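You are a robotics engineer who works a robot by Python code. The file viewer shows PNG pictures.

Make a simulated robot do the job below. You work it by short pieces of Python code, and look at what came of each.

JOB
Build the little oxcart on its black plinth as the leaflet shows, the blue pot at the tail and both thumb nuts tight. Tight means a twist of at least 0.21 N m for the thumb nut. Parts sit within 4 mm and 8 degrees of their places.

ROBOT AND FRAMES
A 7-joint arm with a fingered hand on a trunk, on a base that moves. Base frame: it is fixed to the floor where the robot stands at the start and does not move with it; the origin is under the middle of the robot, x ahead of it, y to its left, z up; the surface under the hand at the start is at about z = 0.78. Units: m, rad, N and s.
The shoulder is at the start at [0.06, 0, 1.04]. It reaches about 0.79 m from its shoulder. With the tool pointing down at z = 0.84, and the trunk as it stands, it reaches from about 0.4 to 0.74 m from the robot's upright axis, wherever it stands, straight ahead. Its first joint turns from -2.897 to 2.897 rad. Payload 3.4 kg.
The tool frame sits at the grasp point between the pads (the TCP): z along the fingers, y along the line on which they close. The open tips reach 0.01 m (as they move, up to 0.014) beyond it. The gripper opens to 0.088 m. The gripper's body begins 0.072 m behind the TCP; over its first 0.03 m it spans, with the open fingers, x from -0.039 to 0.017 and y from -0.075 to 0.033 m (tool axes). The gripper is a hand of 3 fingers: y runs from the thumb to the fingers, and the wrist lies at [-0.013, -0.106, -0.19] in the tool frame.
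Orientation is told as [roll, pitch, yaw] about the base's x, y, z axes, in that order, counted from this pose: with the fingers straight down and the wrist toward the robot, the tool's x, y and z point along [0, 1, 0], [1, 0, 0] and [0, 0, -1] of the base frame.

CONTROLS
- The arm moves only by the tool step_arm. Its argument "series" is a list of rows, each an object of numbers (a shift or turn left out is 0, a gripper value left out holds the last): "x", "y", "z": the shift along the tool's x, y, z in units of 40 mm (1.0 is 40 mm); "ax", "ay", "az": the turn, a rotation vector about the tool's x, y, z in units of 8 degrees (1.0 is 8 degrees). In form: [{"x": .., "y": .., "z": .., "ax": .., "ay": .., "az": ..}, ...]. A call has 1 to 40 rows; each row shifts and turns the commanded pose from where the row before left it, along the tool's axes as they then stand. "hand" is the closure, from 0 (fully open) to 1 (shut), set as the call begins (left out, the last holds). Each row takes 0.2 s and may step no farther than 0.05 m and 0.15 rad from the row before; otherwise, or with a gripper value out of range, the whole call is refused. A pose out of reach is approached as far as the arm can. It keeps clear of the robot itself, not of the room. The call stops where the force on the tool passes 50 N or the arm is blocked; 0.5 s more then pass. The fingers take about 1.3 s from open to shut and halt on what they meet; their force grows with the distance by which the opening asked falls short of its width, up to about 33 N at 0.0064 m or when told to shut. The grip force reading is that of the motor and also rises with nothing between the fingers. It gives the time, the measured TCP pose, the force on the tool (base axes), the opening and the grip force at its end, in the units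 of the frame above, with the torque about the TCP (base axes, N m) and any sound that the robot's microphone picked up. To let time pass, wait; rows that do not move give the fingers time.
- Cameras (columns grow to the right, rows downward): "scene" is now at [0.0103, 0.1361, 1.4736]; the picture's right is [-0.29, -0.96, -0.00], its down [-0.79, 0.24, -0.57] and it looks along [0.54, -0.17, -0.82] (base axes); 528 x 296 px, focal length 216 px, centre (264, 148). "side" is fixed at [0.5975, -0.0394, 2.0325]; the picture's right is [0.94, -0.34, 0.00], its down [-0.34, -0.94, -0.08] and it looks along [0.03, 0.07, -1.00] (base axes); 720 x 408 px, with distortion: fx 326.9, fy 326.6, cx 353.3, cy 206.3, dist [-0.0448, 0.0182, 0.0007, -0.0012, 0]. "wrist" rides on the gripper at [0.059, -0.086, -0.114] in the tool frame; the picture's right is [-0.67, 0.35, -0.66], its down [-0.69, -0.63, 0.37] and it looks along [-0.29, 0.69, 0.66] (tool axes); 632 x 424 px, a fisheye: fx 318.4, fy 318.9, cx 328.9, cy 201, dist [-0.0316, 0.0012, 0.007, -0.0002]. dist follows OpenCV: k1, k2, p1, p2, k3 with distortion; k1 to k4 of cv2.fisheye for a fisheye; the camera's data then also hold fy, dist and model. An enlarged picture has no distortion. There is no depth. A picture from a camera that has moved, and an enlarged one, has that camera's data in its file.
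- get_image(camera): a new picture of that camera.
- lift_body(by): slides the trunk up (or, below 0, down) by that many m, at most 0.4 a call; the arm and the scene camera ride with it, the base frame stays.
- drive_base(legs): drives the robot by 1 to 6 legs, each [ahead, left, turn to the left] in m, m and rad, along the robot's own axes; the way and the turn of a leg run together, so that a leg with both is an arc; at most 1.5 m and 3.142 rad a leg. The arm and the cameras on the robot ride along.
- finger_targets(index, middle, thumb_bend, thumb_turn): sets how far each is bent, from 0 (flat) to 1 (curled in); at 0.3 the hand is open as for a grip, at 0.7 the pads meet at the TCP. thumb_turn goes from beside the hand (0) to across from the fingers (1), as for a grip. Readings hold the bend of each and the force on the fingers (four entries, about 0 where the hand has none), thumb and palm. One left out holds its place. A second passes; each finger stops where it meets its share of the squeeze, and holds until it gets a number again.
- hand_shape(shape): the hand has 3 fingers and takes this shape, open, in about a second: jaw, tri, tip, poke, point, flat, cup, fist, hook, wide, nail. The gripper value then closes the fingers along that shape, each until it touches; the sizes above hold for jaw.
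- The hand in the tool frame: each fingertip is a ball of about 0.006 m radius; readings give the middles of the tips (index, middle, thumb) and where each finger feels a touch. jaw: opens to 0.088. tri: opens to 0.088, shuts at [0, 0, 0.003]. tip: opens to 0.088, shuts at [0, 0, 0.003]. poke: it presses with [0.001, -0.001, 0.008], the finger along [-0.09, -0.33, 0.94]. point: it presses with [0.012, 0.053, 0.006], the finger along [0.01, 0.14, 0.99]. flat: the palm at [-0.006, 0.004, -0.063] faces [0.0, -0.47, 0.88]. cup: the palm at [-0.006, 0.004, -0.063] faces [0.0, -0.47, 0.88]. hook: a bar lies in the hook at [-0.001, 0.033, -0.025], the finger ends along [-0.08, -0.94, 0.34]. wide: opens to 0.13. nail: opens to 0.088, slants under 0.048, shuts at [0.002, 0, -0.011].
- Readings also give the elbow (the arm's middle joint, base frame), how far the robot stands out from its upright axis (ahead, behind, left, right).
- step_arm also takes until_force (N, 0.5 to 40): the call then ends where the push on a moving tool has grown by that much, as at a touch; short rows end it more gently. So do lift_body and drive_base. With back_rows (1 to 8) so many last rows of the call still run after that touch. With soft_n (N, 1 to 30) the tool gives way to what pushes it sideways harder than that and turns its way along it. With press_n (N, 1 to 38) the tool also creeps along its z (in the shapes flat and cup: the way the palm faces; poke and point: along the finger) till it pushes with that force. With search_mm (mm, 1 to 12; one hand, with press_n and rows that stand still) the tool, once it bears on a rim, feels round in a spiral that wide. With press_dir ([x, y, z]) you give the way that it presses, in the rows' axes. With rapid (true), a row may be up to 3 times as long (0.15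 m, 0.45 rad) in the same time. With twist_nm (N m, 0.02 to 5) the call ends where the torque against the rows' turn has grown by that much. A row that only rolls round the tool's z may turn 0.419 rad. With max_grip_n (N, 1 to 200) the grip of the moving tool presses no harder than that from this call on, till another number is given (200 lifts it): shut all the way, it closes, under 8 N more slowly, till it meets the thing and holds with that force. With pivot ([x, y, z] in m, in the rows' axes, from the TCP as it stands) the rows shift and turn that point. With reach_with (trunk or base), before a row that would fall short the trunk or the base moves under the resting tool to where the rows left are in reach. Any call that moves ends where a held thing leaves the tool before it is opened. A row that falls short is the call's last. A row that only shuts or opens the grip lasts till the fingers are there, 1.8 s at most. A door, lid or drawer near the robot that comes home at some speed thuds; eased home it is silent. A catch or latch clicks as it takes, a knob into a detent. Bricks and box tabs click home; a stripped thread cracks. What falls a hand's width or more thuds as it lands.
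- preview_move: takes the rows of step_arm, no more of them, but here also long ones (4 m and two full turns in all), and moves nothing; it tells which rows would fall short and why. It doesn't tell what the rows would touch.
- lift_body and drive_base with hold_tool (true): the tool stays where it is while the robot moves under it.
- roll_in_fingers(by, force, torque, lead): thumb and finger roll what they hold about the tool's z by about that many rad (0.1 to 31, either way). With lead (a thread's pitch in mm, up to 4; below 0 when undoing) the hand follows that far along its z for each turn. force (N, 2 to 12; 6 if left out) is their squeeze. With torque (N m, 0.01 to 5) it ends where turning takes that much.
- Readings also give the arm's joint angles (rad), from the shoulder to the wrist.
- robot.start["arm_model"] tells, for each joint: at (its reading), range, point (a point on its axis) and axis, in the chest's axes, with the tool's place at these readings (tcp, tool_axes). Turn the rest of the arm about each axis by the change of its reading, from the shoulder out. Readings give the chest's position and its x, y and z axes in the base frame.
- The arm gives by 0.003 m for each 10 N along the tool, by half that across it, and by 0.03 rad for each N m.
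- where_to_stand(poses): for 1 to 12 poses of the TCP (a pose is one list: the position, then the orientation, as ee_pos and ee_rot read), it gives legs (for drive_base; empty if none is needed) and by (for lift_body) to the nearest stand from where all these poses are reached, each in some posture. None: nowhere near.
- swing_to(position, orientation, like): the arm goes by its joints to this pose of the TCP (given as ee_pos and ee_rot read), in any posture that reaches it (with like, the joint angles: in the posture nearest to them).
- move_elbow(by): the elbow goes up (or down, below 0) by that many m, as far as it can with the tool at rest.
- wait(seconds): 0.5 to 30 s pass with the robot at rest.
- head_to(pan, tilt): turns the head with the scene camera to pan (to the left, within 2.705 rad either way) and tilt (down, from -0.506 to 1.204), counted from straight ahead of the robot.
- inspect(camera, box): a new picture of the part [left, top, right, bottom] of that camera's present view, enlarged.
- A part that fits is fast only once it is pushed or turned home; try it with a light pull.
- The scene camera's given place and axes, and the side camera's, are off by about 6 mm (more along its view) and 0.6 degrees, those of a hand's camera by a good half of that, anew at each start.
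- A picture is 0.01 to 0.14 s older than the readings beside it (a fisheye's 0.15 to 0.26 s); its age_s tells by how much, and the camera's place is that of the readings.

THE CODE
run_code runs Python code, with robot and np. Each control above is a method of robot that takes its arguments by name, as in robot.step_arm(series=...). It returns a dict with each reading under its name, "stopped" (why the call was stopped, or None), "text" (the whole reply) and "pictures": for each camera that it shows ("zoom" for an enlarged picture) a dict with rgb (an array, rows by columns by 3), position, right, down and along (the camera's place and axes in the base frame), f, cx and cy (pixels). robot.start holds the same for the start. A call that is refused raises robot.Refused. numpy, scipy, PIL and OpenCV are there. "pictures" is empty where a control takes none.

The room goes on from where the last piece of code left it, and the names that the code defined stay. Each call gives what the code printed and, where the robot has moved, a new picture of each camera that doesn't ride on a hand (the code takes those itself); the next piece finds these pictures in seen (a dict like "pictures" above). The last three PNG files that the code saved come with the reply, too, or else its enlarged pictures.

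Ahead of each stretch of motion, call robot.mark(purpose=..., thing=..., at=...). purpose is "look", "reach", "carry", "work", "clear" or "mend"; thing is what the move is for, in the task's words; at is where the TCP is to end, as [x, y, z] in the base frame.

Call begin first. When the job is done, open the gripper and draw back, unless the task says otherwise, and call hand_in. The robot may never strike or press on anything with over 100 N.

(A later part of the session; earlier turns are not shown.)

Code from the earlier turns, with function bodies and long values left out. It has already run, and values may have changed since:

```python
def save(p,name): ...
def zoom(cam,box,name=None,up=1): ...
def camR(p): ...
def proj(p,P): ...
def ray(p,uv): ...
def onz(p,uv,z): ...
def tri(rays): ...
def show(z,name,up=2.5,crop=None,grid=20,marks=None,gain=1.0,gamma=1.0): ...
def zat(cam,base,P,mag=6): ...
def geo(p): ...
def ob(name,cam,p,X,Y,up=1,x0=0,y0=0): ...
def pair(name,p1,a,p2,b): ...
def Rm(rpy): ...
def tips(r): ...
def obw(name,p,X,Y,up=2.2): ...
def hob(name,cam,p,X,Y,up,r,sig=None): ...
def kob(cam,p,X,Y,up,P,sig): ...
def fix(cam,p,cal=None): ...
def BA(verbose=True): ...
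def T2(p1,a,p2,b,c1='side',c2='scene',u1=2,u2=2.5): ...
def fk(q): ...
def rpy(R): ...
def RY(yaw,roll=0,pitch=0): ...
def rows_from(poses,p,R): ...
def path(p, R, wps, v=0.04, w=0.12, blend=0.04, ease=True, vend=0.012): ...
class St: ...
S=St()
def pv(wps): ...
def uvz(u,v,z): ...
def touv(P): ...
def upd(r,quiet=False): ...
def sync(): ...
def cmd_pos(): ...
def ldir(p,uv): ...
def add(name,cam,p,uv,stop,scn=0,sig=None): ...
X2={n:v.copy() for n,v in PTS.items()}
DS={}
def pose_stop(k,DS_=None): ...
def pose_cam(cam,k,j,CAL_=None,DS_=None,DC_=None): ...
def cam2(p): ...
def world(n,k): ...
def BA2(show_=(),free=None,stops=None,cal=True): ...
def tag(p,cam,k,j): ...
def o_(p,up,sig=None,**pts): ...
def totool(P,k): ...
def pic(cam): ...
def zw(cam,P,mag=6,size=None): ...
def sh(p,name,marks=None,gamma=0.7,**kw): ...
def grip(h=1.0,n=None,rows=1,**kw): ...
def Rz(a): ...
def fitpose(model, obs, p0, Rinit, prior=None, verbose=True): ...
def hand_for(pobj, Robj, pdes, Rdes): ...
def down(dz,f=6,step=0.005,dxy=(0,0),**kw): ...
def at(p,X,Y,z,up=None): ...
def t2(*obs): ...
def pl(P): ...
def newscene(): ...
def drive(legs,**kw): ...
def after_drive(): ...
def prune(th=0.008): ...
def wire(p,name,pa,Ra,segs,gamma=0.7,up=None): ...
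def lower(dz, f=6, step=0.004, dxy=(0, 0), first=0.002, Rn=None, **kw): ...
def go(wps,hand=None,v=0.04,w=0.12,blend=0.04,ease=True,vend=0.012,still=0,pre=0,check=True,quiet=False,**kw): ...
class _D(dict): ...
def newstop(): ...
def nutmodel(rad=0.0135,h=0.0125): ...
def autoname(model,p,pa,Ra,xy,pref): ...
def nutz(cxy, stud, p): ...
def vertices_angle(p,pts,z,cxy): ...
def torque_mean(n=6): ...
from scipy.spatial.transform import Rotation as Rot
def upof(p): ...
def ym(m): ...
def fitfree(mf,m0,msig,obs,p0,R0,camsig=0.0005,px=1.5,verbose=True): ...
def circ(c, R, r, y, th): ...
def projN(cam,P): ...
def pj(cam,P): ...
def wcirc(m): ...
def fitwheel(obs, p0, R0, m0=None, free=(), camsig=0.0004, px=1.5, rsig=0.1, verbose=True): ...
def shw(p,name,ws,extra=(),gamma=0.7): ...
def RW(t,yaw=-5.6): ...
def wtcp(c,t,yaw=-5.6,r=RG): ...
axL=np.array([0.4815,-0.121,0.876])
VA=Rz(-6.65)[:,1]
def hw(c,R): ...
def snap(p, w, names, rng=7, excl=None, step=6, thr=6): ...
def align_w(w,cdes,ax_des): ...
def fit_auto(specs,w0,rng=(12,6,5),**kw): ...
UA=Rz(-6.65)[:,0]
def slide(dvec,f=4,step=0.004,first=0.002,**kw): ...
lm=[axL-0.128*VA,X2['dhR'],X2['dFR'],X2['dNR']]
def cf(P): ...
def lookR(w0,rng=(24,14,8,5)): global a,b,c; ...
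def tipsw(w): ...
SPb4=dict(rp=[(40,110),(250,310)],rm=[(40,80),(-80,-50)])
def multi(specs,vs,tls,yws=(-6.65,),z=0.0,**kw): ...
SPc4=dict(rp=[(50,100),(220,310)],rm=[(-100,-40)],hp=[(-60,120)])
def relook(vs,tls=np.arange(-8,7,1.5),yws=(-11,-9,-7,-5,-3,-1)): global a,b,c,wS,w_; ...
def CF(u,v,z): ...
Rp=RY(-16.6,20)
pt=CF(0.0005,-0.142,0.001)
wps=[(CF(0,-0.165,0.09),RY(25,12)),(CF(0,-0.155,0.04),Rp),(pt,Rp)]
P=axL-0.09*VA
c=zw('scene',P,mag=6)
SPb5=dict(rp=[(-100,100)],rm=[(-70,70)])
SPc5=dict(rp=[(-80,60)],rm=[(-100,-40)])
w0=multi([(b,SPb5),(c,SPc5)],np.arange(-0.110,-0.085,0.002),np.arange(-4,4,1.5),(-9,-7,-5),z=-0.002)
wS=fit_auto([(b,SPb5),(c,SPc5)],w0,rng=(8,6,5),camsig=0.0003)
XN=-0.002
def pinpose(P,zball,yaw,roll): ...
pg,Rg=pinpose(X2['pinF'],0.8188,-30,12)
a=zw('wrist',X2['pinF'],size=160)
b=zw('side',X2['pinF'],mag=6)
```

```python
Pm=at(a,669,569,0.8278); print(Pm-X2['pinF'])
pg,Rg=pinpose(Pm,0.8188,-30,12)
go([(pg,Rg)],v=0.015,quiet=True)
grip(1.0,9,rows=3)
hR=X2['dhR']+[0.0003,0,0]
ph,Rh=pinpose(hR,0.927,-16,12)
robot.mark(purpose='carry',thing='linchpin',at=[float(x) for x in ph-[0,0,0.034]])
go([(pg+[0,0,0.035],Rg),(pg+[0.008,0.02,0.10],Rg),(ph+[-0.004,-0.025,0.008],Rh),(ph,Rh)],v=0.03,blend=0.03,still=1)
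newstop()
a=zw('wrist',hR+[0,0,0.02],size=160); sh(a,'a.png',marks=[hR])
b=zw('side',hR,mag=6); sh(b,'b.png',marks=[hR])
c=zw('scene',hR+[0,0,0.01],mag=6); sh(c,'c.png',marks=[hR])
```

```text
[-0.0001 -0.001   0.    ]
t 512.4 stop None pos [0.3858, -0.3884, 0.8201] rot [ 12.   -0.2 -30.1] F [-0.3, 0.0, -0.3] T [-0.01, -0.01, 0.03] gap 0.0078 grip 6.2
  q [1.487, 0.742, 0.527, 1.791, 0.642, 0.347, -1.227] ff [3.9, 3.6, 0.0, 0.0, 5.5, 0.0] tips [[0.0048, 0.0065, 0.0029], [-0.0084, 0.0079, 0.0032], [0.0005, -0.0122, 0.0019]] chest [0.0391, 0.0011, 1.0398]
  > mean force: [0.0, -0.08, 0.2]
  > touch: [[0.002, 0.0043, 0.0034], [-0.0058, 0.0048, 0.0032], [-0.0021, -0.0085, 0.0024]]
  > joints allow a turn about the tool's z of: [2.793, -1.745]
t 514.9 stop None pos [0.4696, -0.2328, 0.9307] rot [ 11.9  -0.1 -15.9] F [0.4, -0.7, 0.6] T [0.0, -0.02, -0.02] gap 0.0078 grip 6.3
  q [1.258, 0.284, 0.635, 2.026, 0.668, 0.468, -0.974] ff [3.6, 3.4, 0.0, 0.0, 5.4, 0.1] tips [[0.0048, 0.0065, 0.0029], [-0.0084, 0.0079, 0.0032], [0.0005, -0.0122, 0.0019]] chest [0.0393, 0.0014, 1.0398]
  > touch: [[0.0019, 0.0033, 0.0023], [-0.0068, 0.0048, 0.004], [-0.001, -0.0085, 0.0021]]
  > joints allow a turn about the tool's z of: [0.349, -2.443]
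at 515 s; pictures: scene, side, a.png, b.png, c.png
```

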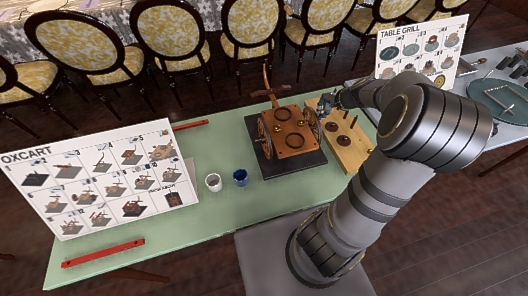

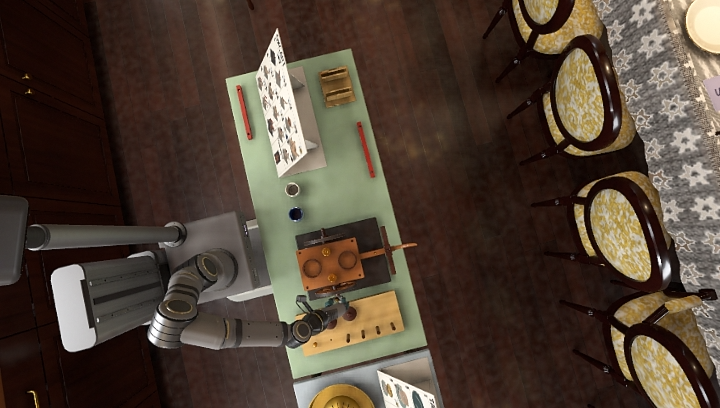

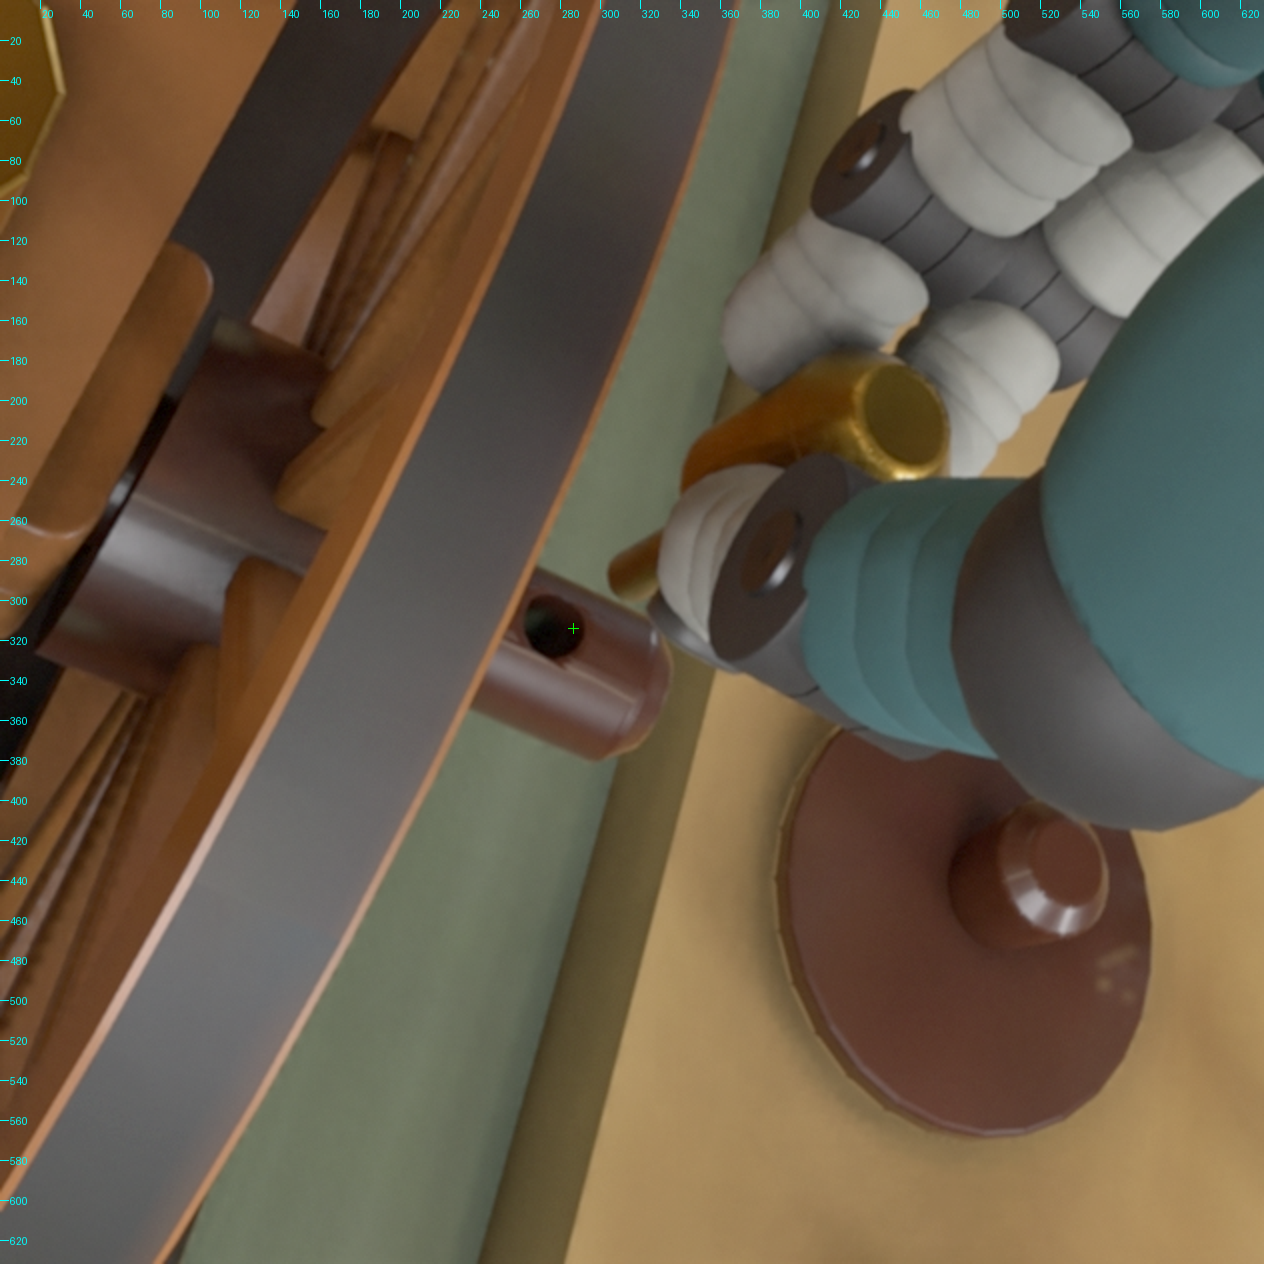

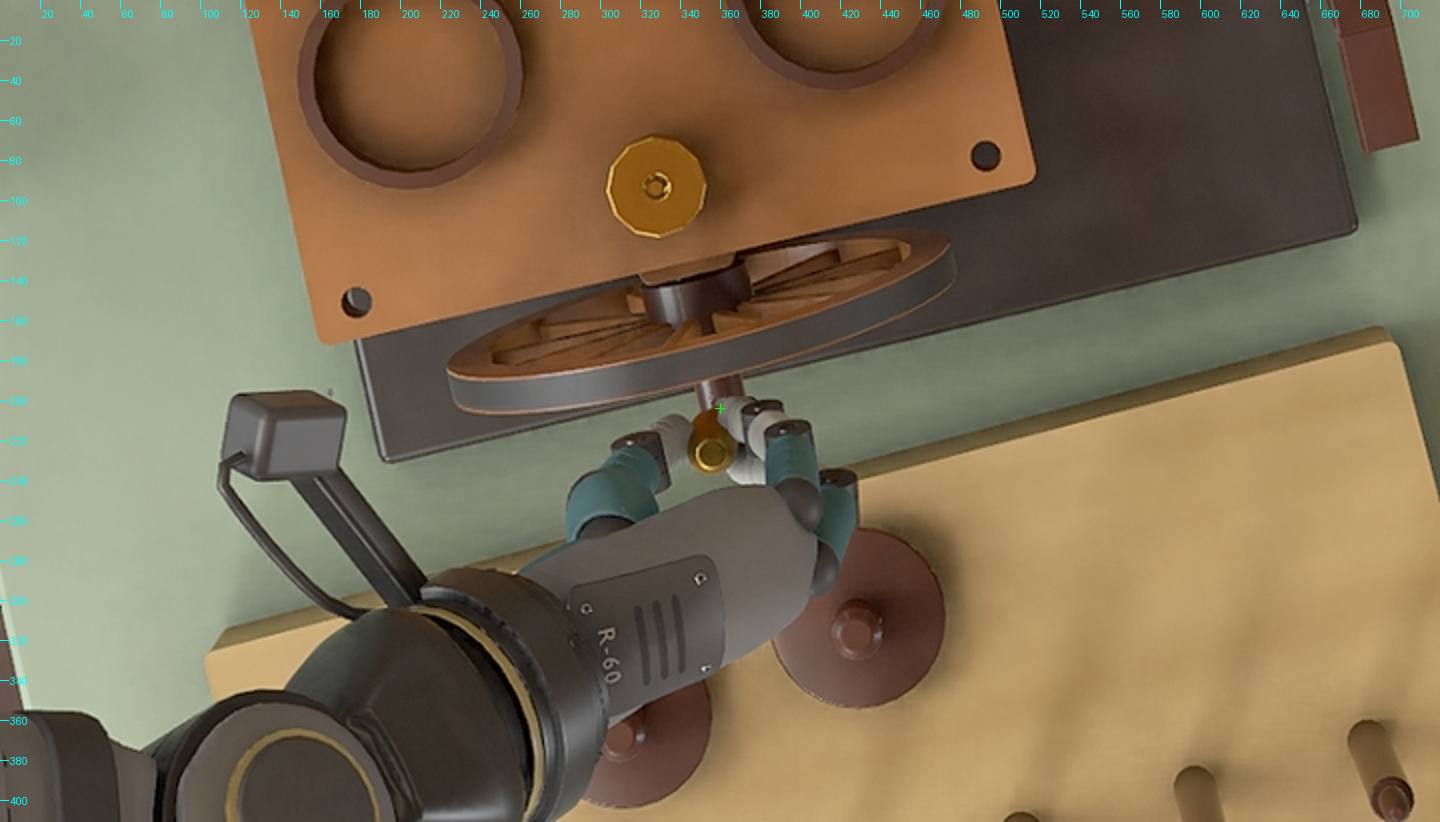

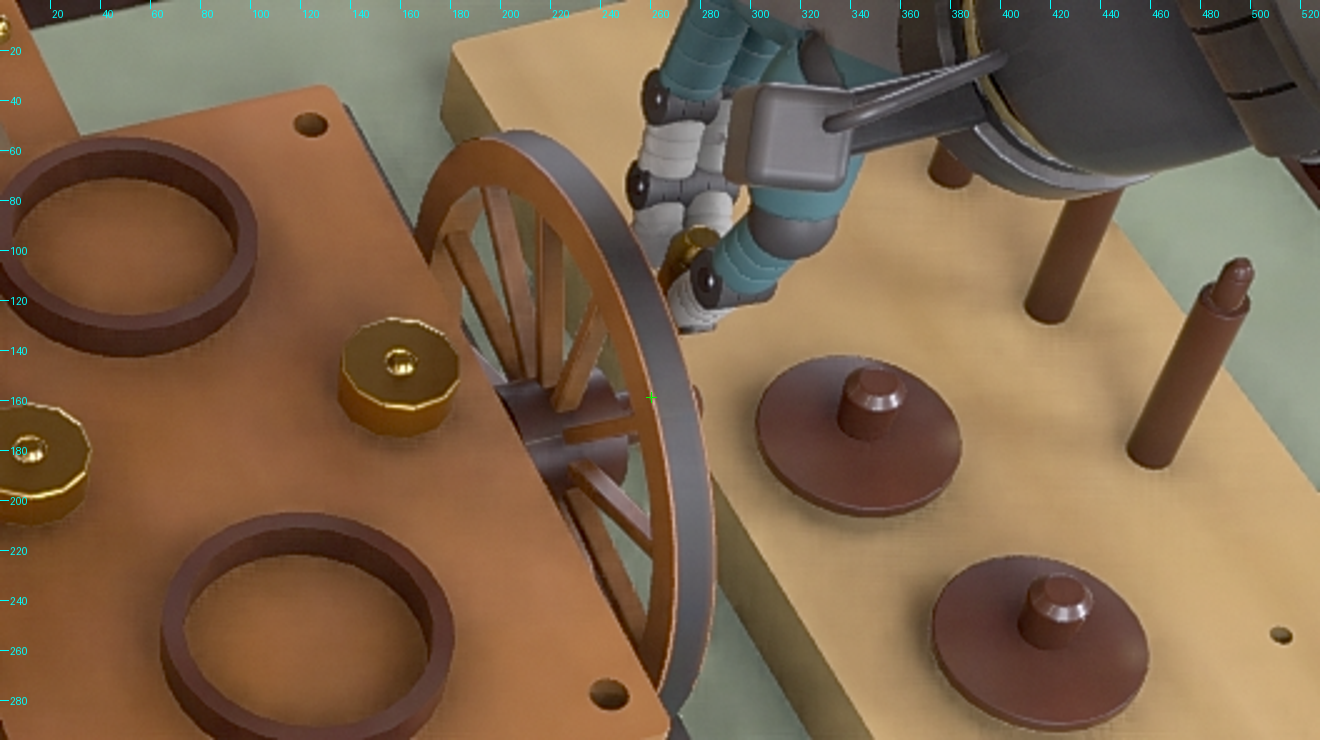

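```python
top=t2((a,902,412),(b,710,453),(c,700,235)); print(top)
a2=zw('wrist',hR+[0,0,0.022],size=70); sh(a2,'a.png',marks=[hR])
b2=zw('side',top[0],mag=12); sh(b2,'b.png',marks=[hR,top[0]])
```

```text
(array([ 0.4676, -0.2359,  0.9384]), [np.float64(0.0007104266914156257), np.float64(2.4002047137345942e-05), np.float64(0.0007023012677537876)])
at 515 s; pictures: a.png, b.png
```

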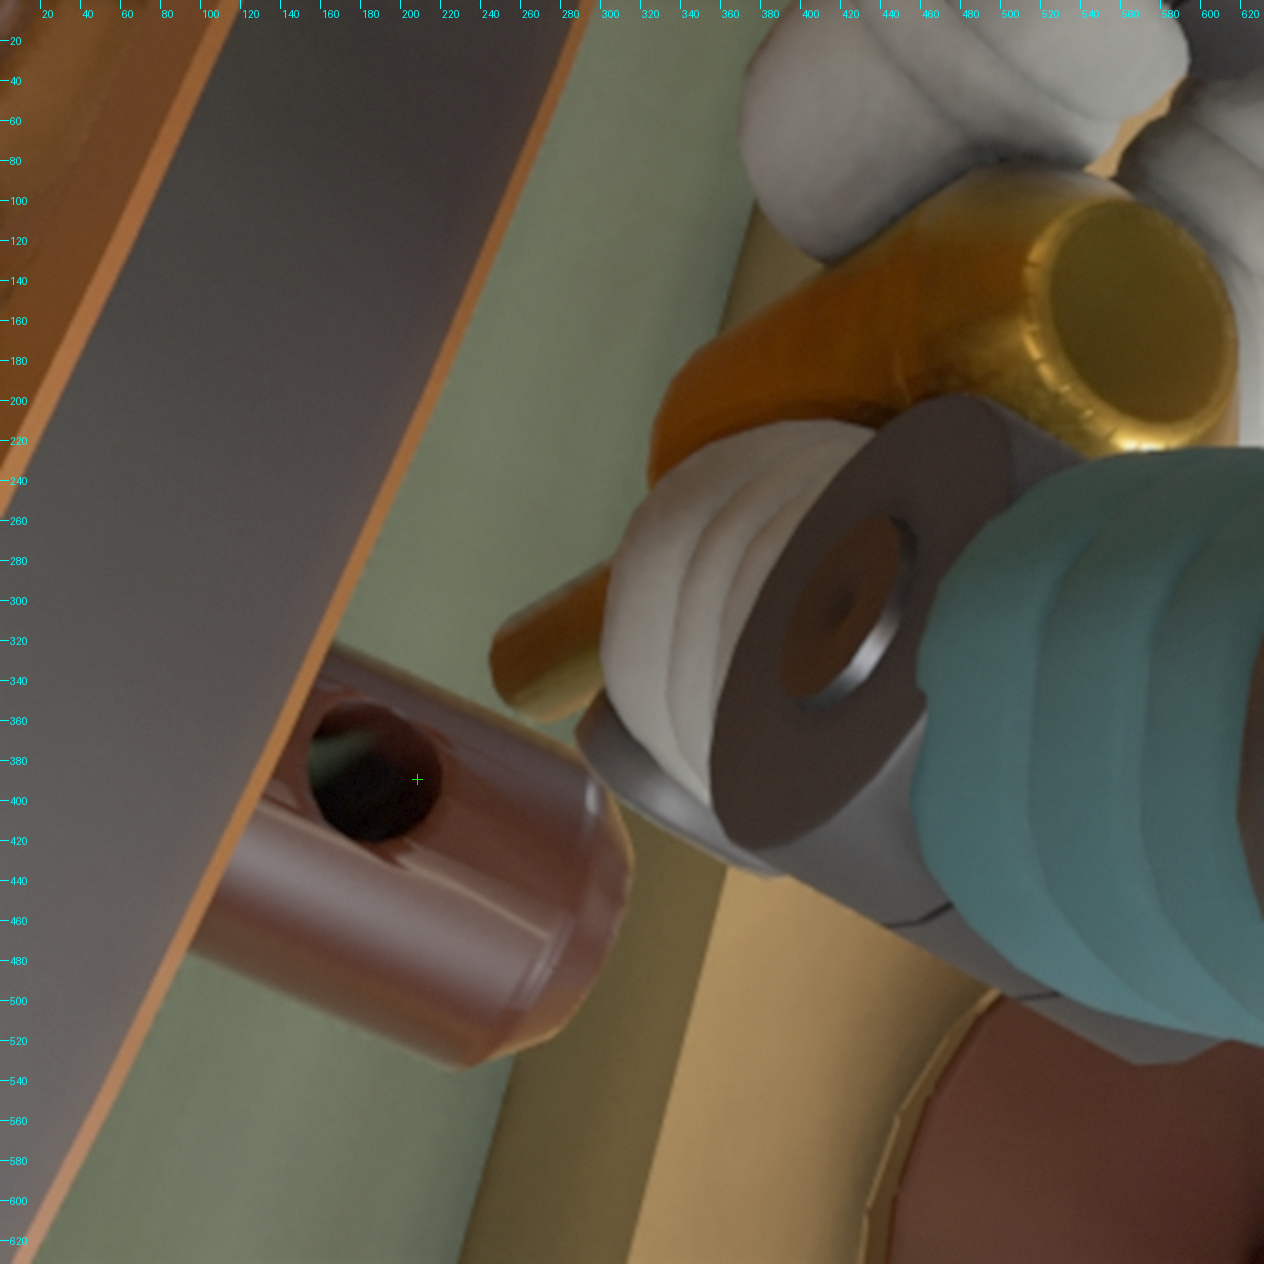

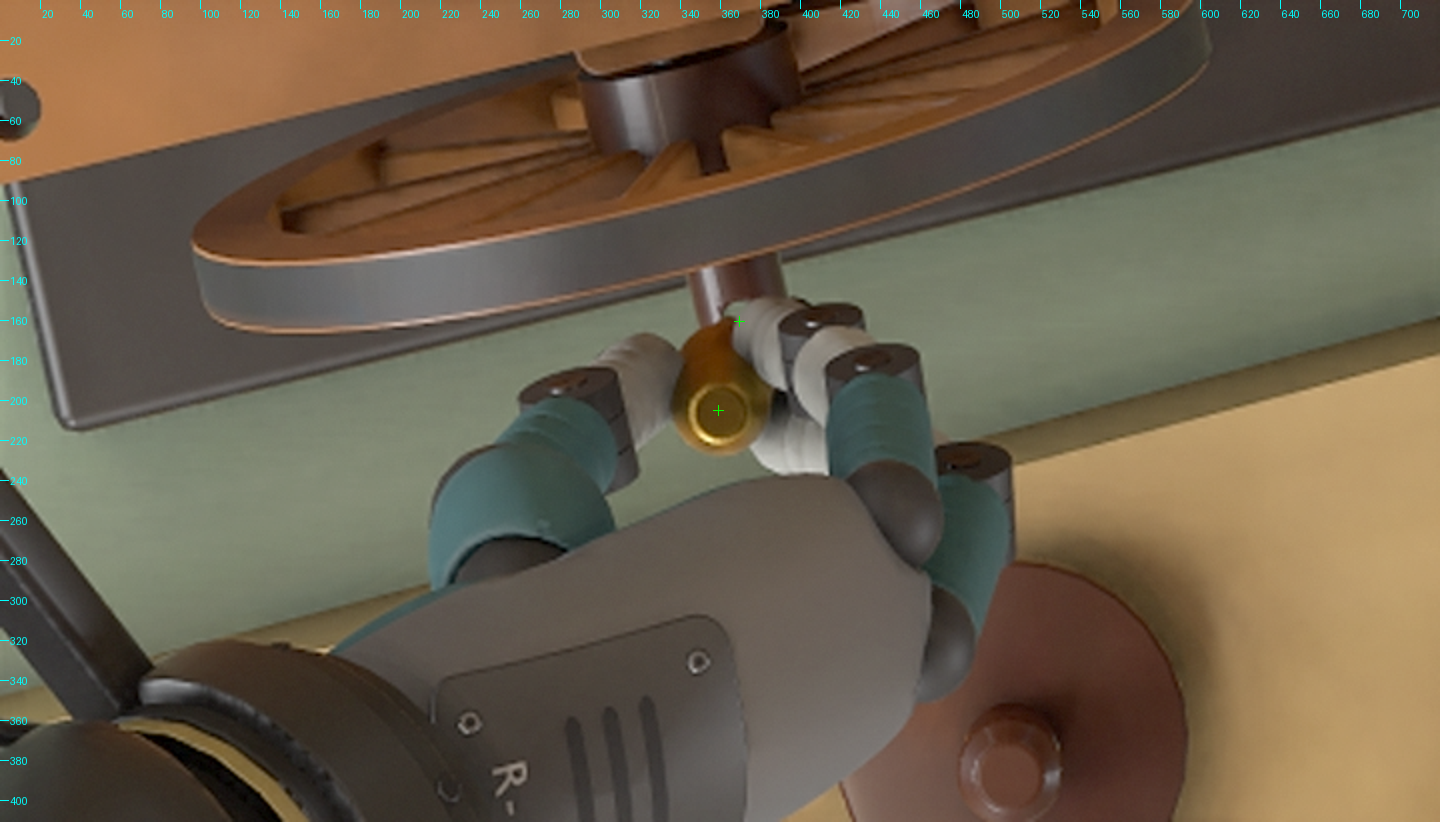

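```python
def rayd(p,X,Y):
    cm=cam2(p); u=upof(p); dv=np.array(cm['along'])+np.array(cm['right'])*(X/u-cm['cx'])/cm['f']+np.array(cm['down'])*(Y/u-cm['cy'])/cm['f']
    return np.array(cm['position'],float),dv/np.linalg.norm(dv)
def camshift(p,lms):
    A=np.eye(3)*0.05; bb=np.zeros(3)
    for H,X,Y in lms:
        o,dv=rayd(p,X,Y); Pm=np.eye(3)-np.outer(dv,dv); A+=Pm; bb+=Pm@(np.array(H)-o)
    return np.linalg.solve(A,bb)
def t3(*obs):
    A=np.zeros((3,3)); bb=np.zeros(3); L=[]
    for ob in obs:
        o,dv=rayd(*ob[:3]); o=o+(ob[3] if len(ob)>3 else 0); Pm=np.eye(3)-np.outer(dv,dv); A+=Pm; bb+=Pm@o; L.append((o,Pm))
    P=np.linalg.solve(A,bb); return P,np.round([np.linalg.norm(Pm@(P-o))*1e3 for o,Pm in L],2)
sw=camshift(a2,[(hR,374,772)]); print('wrist shift',sw)
T,e=t3((a2,1138,312,sw),(b2,718,413),(c,700,235)); print('top-hole',(T-hR)*1e3,e)
T2,e=t3((a2,1138,312,sw),(b2,718,413)); print('top-hole',(T2-hR)*1e3,e)
E,e=t3((a2,545,665,sw),(b2,733,328)); print('end-hole',(E-hR)*1e3,e)
print('len',np.linalg.norm(T2-E),'dir',(T2-E)/np.linalg.norm(T2-E))
```

```text
wrist shift [ 0.     -0.0016  0.0006]
top-hole [-0.6481 -1.3623 56.5706] [1.69 0.38 1.34]
top-hole [-1.0198 -1.8446 56.9919] [1.02 1.02]
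end-hole [ 0.0165  0.7727 15.4039] [1.36 1.36]
len 0.04168315552762254 dir [-0.0249 -0.0628  0.9977]
at 515 s; pictures: none, as the robot has not moved
```

```python
o_(a,2,dhR=(554,626),lidF=(1060,865),T_ptop=(902,412))
o_(b,2,lidF=(856,632),lidN=(620,740),dNR=(356,302),dFR=(986,156))
o_(b2,2,T_screw1=(698,661),T_screw2=(469,722),T_ptop=(718,413))
o_(b,2,T_screw3=(706,668))
o_(c,2.5,dNR=(609,694),dFR=(310,125),lidF=(876,381),lidN=(1060,591),T_ptop=(700,235))
BA2(['dhR','lidF','lidN','T_ptop'])
print(DS[S.k], world('T_ptop',S.k))
```

```text
cal {'side': array([-2.3, -1.9, -4.9, -0.6, -0.4,  1.6]), 'scene': array([ 3.2, -6.7, 12.8, -4.8, -1.6, -8.2]), 'wrist': array([ 1.3,  2.1,  1.4, -0.2, -2.8, -8. ])}
stops {26: array([ 0.2, -2.6,  0.9,  0.7, -0.9,  2.7]), 28: array([-2. , -1. , -2.7,  0.7,  1.1,  0.3]), 70: array([-11.9,   0.4,   2.4,   0.4,  -0.5,  -0.1])}
lidF [ 0.4791 -0.3185  0.8383] [0.9 0.4 0.4 0.1 0.3 1.  0.2 0.3 0.2 0.3 0.6] sd [0.4 0.3 0.6]
lidN [ 0.4021 -0.323   0.8379] [0.2 0.7 0.6 0.9 0.4 0.3 0.3 1.2 0.2] sd [0.4 0.4 0.6]
dhR [ 0.4679 -0.235   0.8823] [0.1 0.2 0.1 0.2 0.6] sd [0.5 0.4 0.7]
T_ptop [-0.0004 -0.0014 -0.0088] [0.6 0.1 0.8] sd [0.4 0.5 0.8]
bad [('lidF', 'side', 0, 0.9), ('lidN', 'side', 70, 1.2)]
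[-0.0119  0.0004  0.0024  0.0004 -0.0005 -0.0001] [ 0.4674 -0.2361  0.9383]
at 515 s; pictures: none, as the robot has not moved
```

```python
hR=X2['dhR'].copy()
sw=camshift(a2,[(hR,374,772)]); print('wrist shift',sw)
T2,e=t3((a2,1138,312,sw),(b2,718,413)); print('top-hole',(T2-hR)*1e3,e)
E,e=t3((a2,545,665,sw),(b2,733,328)); print('end-hole',(E-hR)*1e3,e)
print('len',np.linalg.norm(T2-E),'dir',(T2-E)/np.linalg.norm(T2-E))
o,dv=rayd(a2,545,665); o=o+sw
for z in (0.895,0.897,0.899,0.901):
    P=o+dv*(z-o[2])/dv[2]; print(z,np.round((P-hR)*1e3,1),np.round(pj(cam2(b2),[P])[0]*2), 'len',round(np.linalg.norm(T2-P)*1e3,1))
from PIL import Image
im=Image.fromarray(b2['rgb']).crop((320,135,410,240)).resize((1080,1260),Image.BICUBIC); im=Image.eval(im,lambda v:int(255*(v/255)**0.6)); im.save('b.png')
```

```text
wrist shift [-0.0003 -0.0006  0.0001]
top-hole [-0.8176 -1.7154 56.4071] [0.67 0.67]
end-hole [ 0.127   0.748  15.1774] [1.26 1.26]
len 0.04131401561678357 dir [-0.0229 -0.0596  0.998 ]
0.895 [ 1.  -1.5 12.7] [744. 346.] len 43.8
0.897 [ 0.  -0.7 14.7] [736. 346.] len 41.8
0.899 [-0.9  0.1 16.7] [727. 346.] len 39.8
0.901 [-1.8  0.8 18.7] [719. 346.] len 37.8
at 515 s; pictures: b.png
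```

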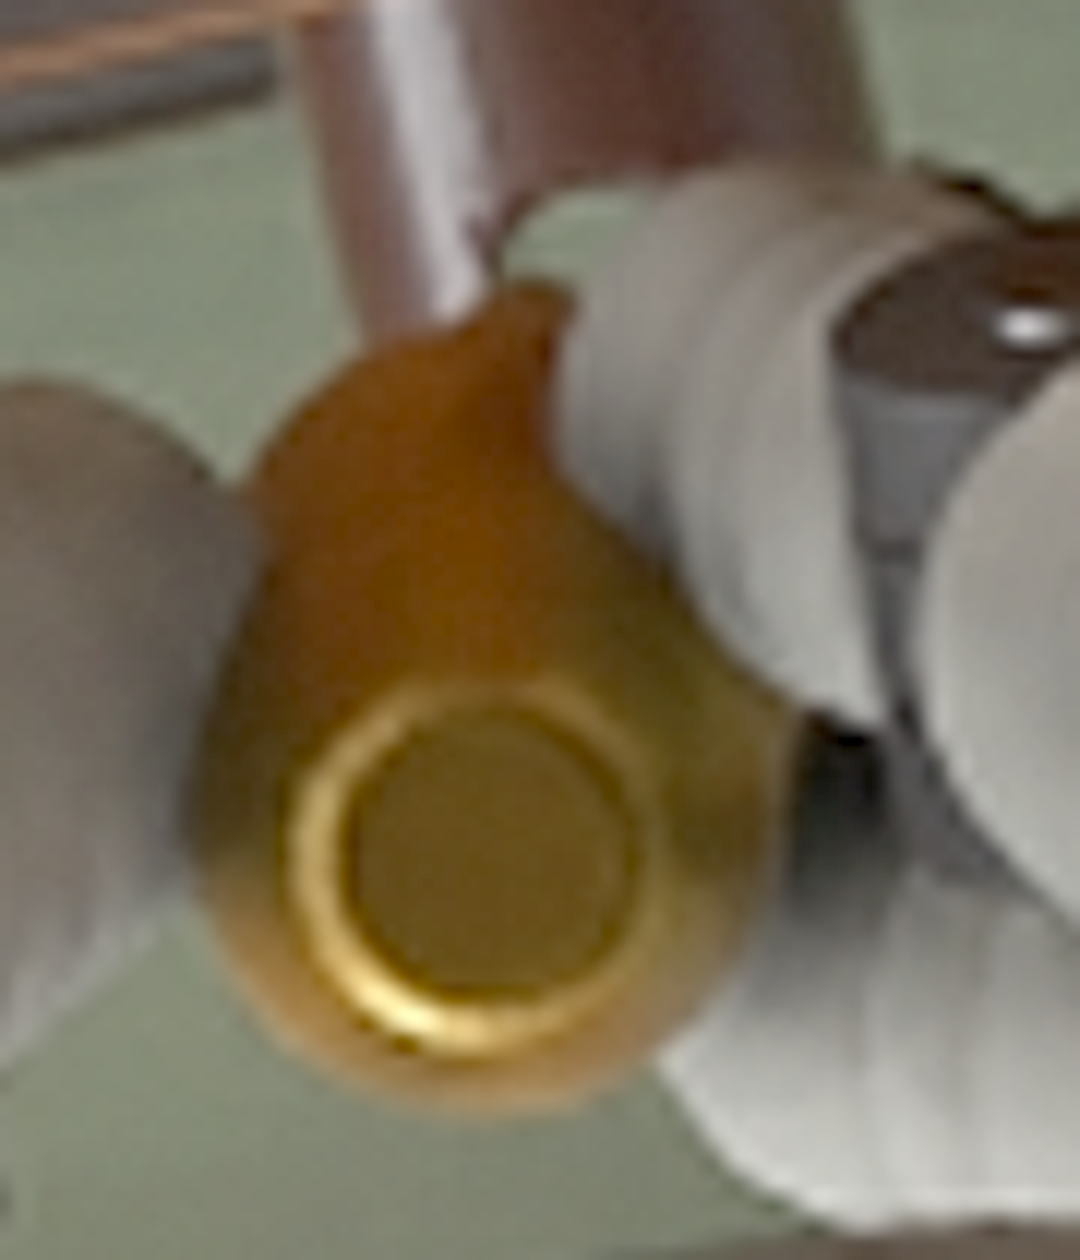

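```python
print(a2.get('age_s'))
robot.wait(seconds=0.5); newstop()
a2=zw('wrist',hR+[0,0,0.022],size=70); sh(a2,'a.png',marks=[hR])
b2=zw('side',top[0],mag=12); sh(b2,'b.png',marks=[hR,top[0]])
```

```text
0.203
at 515 s; pictures: scene, side, a.png, b.png
```

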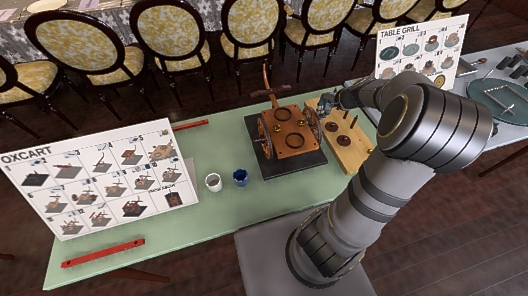

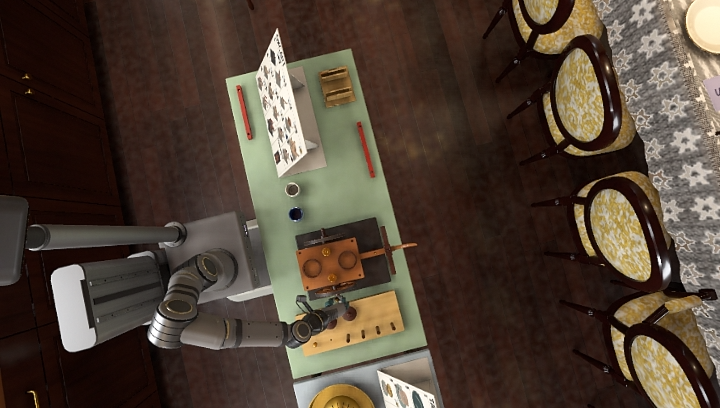

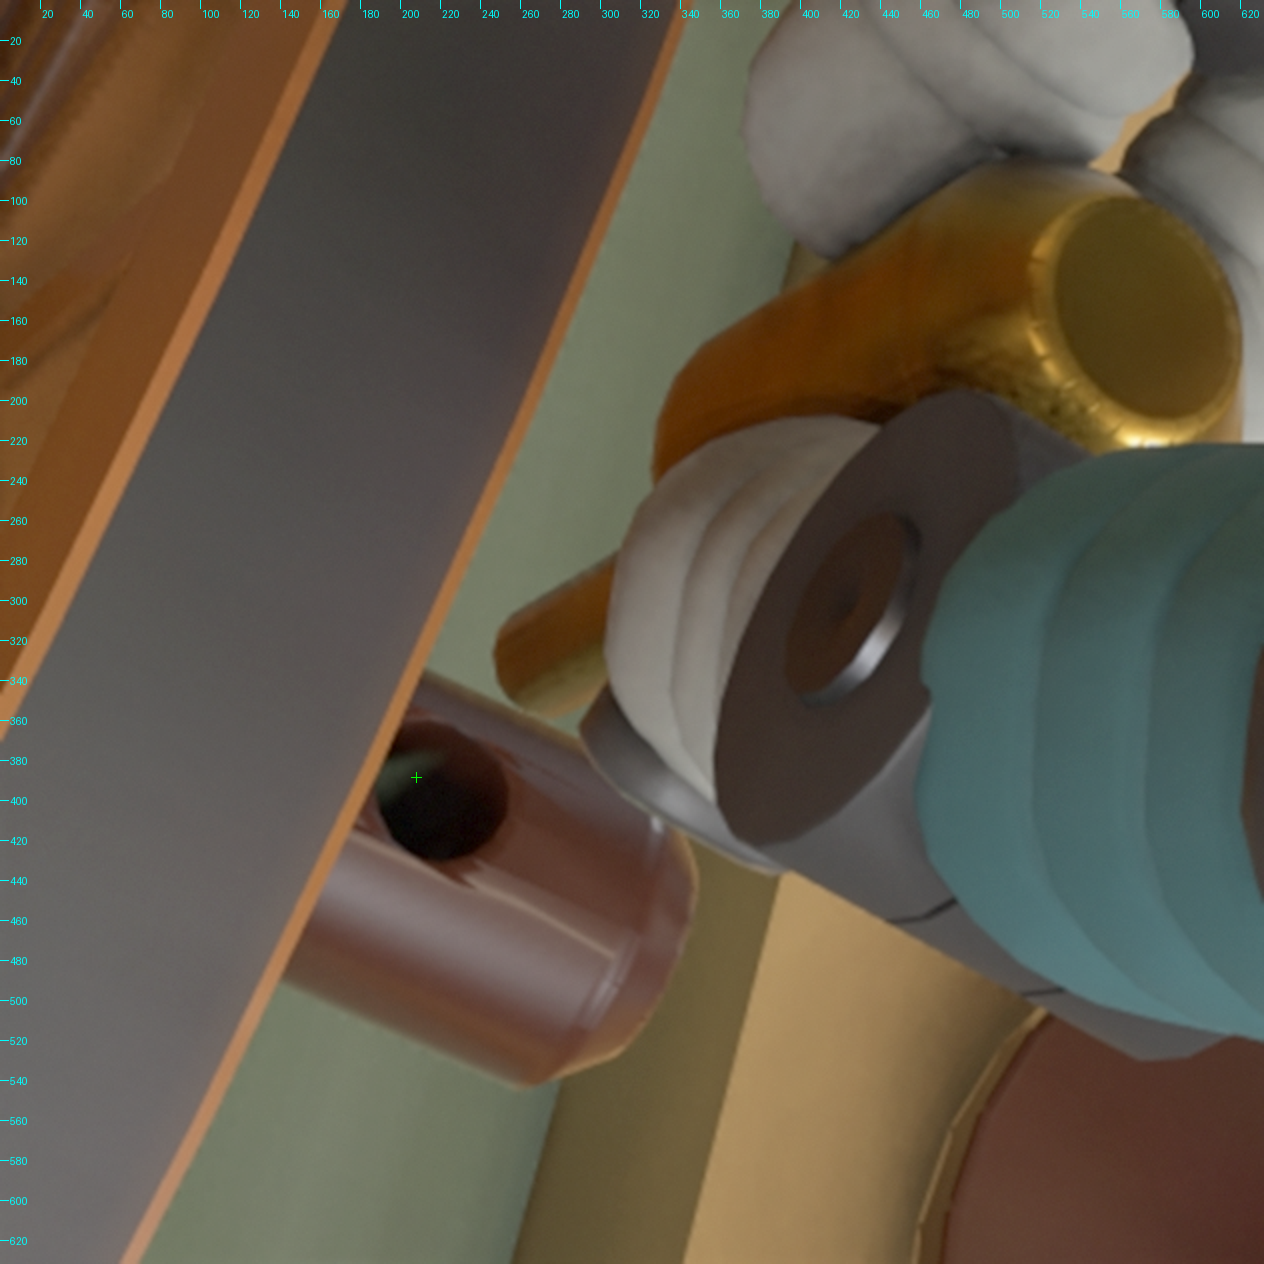

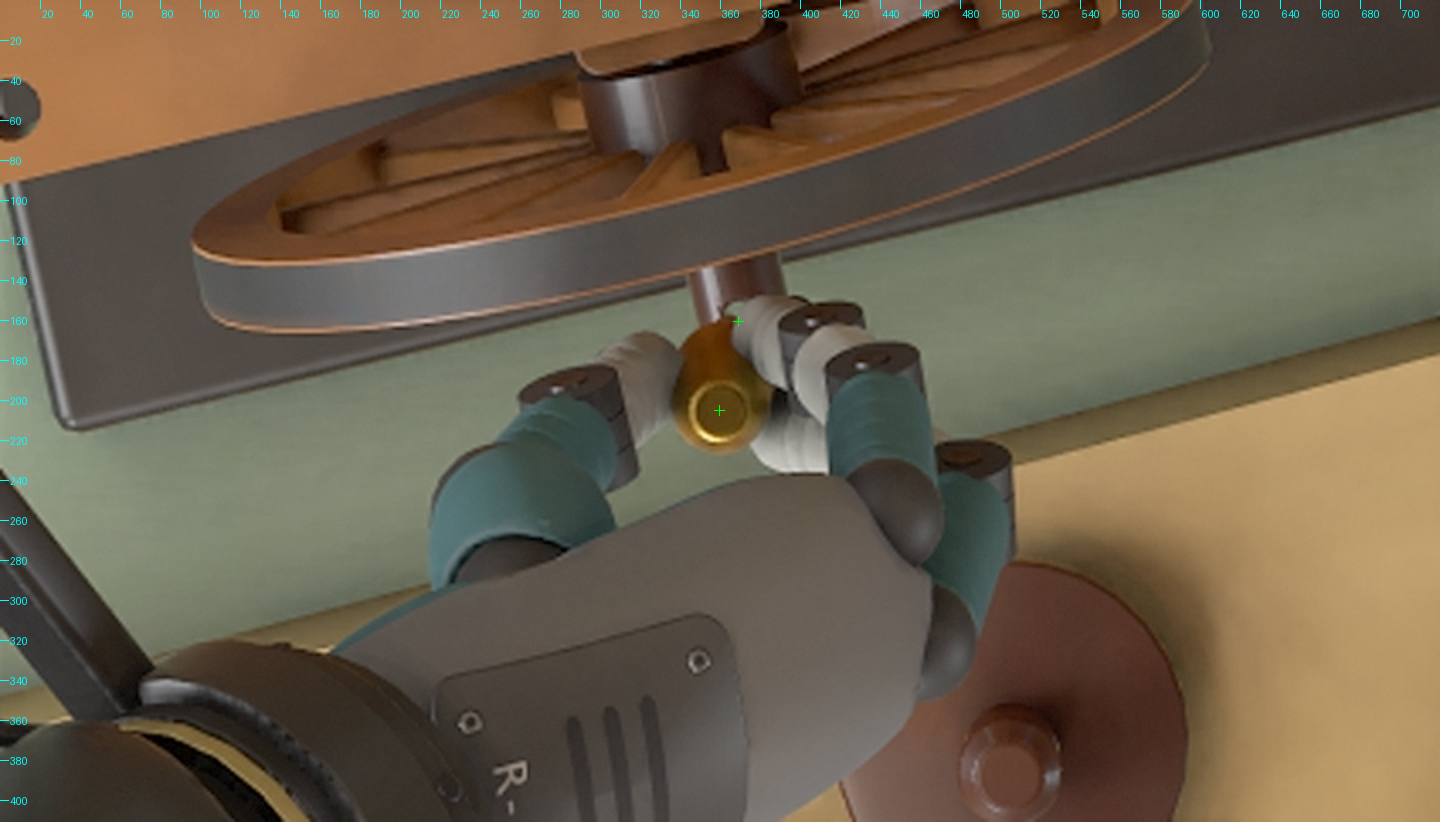

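```python
sw=camshift(a2,[(hR,441,790)]); print(sw)
tip,e=t3((a2,549,661,sw),(b2,729,329)); top,e2=t3((a2,1144,308,sw),(b2,719,412))
print(tip,e,top,e2,(tip-hR)*1e3,(top-hR)*1e3)
sh(a2,'a.png',marks=[hR,tip,top]); sh(b2,'b.png',marks=[hR,tip,top])
print(S.r['fingertips'],S.r['ee_pos'])
```

```text
[ 0.0003  0.001  -0.0002]
[ 0.4679 -0.233   0.8972] [0. 0.] [ 0.4675 -0.236   0.9376] [0.17 0.17] [-0.0367  1.9607 14.8583] [-0.4061 -1.0672 55.2644]
[[0.0048, 0.0065, 0.0029], [-0.0084, 0.0079, 0.0032], [0.0005, -0.0122, 0.0019]] [0.4696, -0.2328, 0.9307]
at 515 s; pictures: a.png, b.png
```

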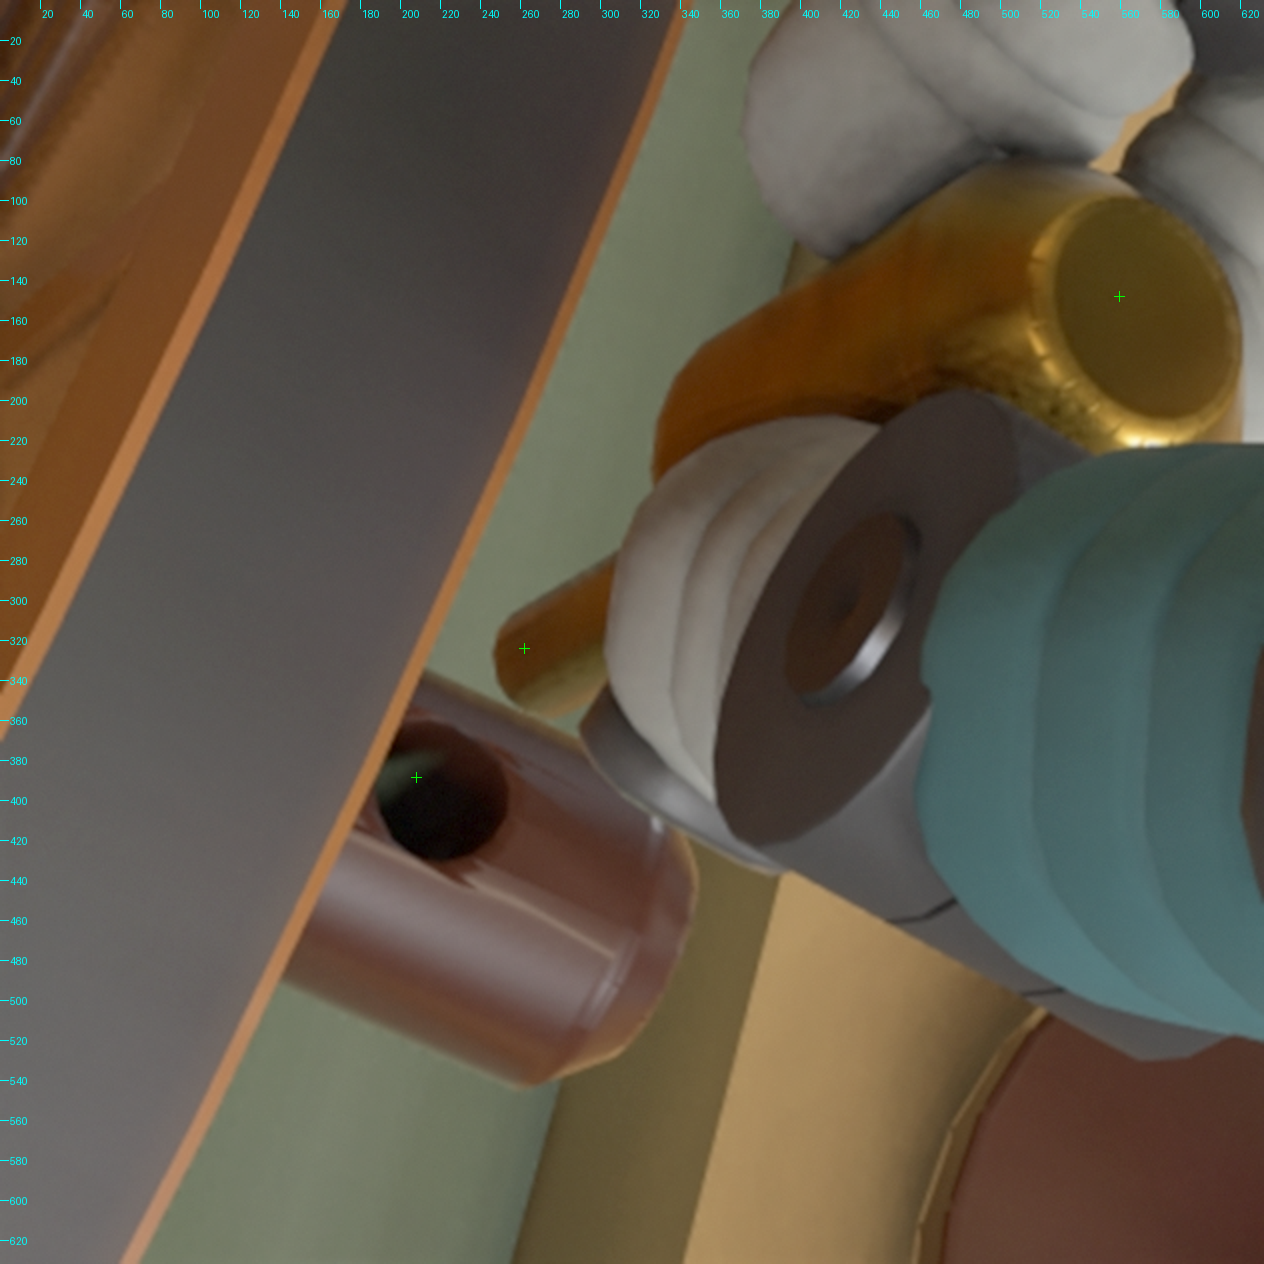

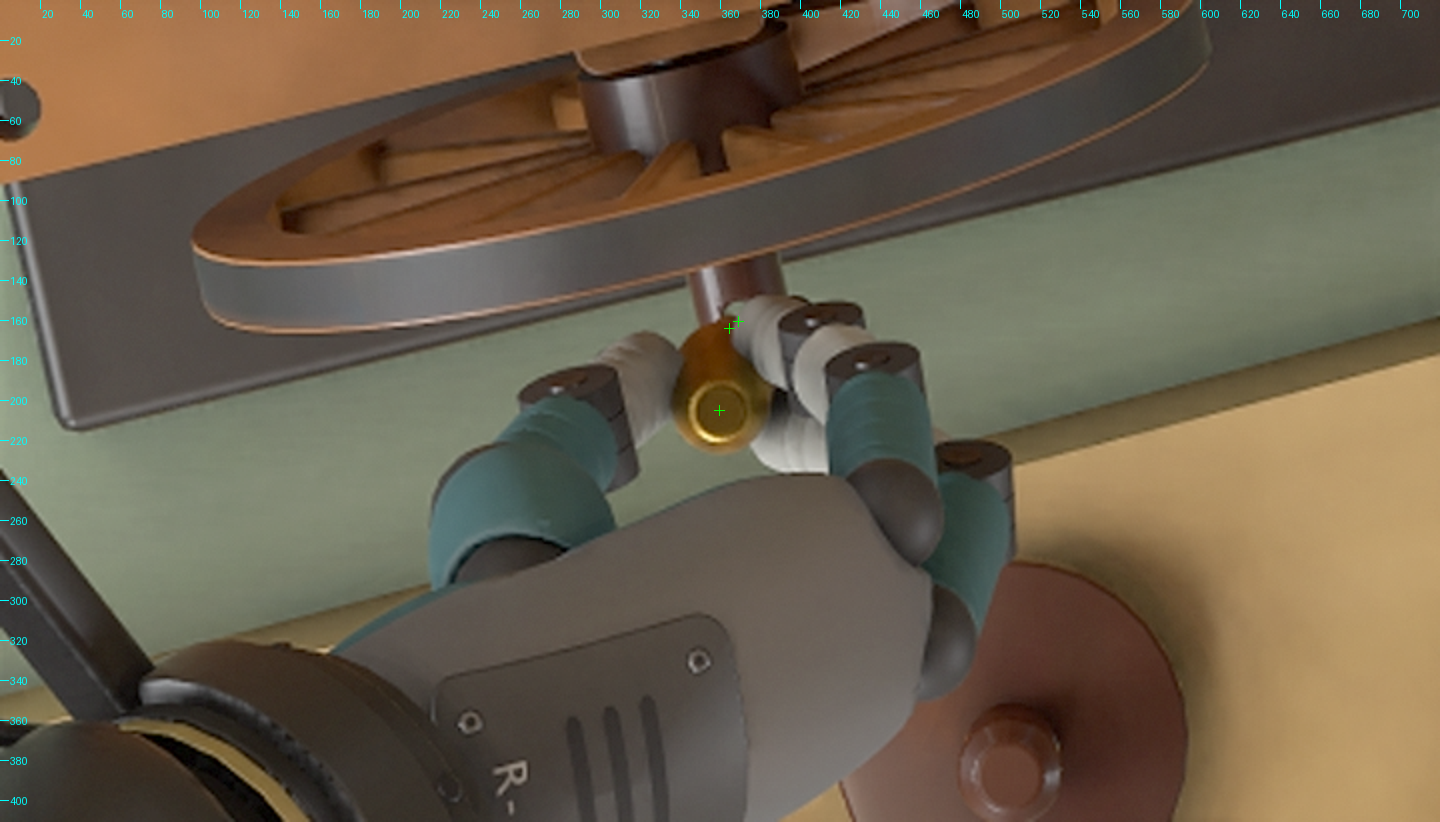

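```python
robot.mark(purpose='carry',thing='linchpin',at=[0.468,-0.235,0.896])
ax=(tip-top)/np.linalg.norm(tip-top)
rv=np.cross(ax,[0,0,-1]); D=Rot.from_rotvec(rv*0.4).as_matrix()
tgt=hR+[0,0,0.003]
pn=tgt+D@(S.p-tip); Rn=D@S.R
print(pn,np.degrees(rpy(Rn)))
go([(pn,Rn)],v=0.006,vend=0.003)
upd(robot.wait(seconds=0.5)); newstop()
a3=zw('wrist',hR+[0,0,0.015],size=70); b3=zw('side',hR+[0,0,0.015],mag=12); c3=zw('scene',hR+[0,0,0.015],mag=8)
sh(a3,'a.png',marks=[hR,tgt]); sh(b3,'b.png',marks=[hR,tgt]); sh(c3,'c.png',marks=[hR,tgt])
```

```text
[ 0.4691 -0.2349  0.918 ] [-156.189   -12.3522   78.7018]
t 516.4 stop None pos [0.47, -0.2341, 0.9191] rot [ 10.4  -0.3 -15.9] F [-0.1, 0.8, -0.7] T [0.02, -0.01, -0.02] gap 0.0078 grip 6.4
  q [1.255, 0.311, 0.639, 2.04, 0.668, 0.412, -1.005] ff [3.8, 3.4, 0.0, 0.0, 5.4, 0.1] tips [[0.0048, 0.0065, 0.0029], [-0.0084, 0.0079, 0.0032], [0.0005, -0.0122, 0.0019]] chest [0.0393, 0.0014, 1.0398]
  > touch: [[0.0023, 0.0045, 0.0032], [-0.0057, 0.0044, 0.0032], [-0.001, -0.0079, 0.002]]
  > joints allow a turn about the tool's z of: [0.175, -2.443]
t 516.9 stop None pos [0.47, -0.234, 0.9191] rot [ 10.3  -0.5 -15.9] F [0.5, 0.4, 0.2] T [-0.01, -0.02, 0.04] gap 0.0078 grip 6.4
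  q [1.255, 0.311, 0.639, 2.04, 0.67, 0.41, -1.007] ff [3.7, 3.4, 0.0, 0.0, 5.4, 0.1] tips [[0.0048, 0.0065, 0.0029], [-0.0084, 0.0079, 0.0032], [0.0005, -0.0122, 0.0019]] chest [0.0393, 0.0014, 1.0398]
  > mean force: [0.23, 0.26, -0.19]
  > touch: [[0.0022, 0.0043, 0.0032], [-0.0065, 0.0042, 0.0027], [-0.0015, -0.0081, 0.0014]]
at 517 s; pictures: scene, side, a.png, b.png, c.png
```

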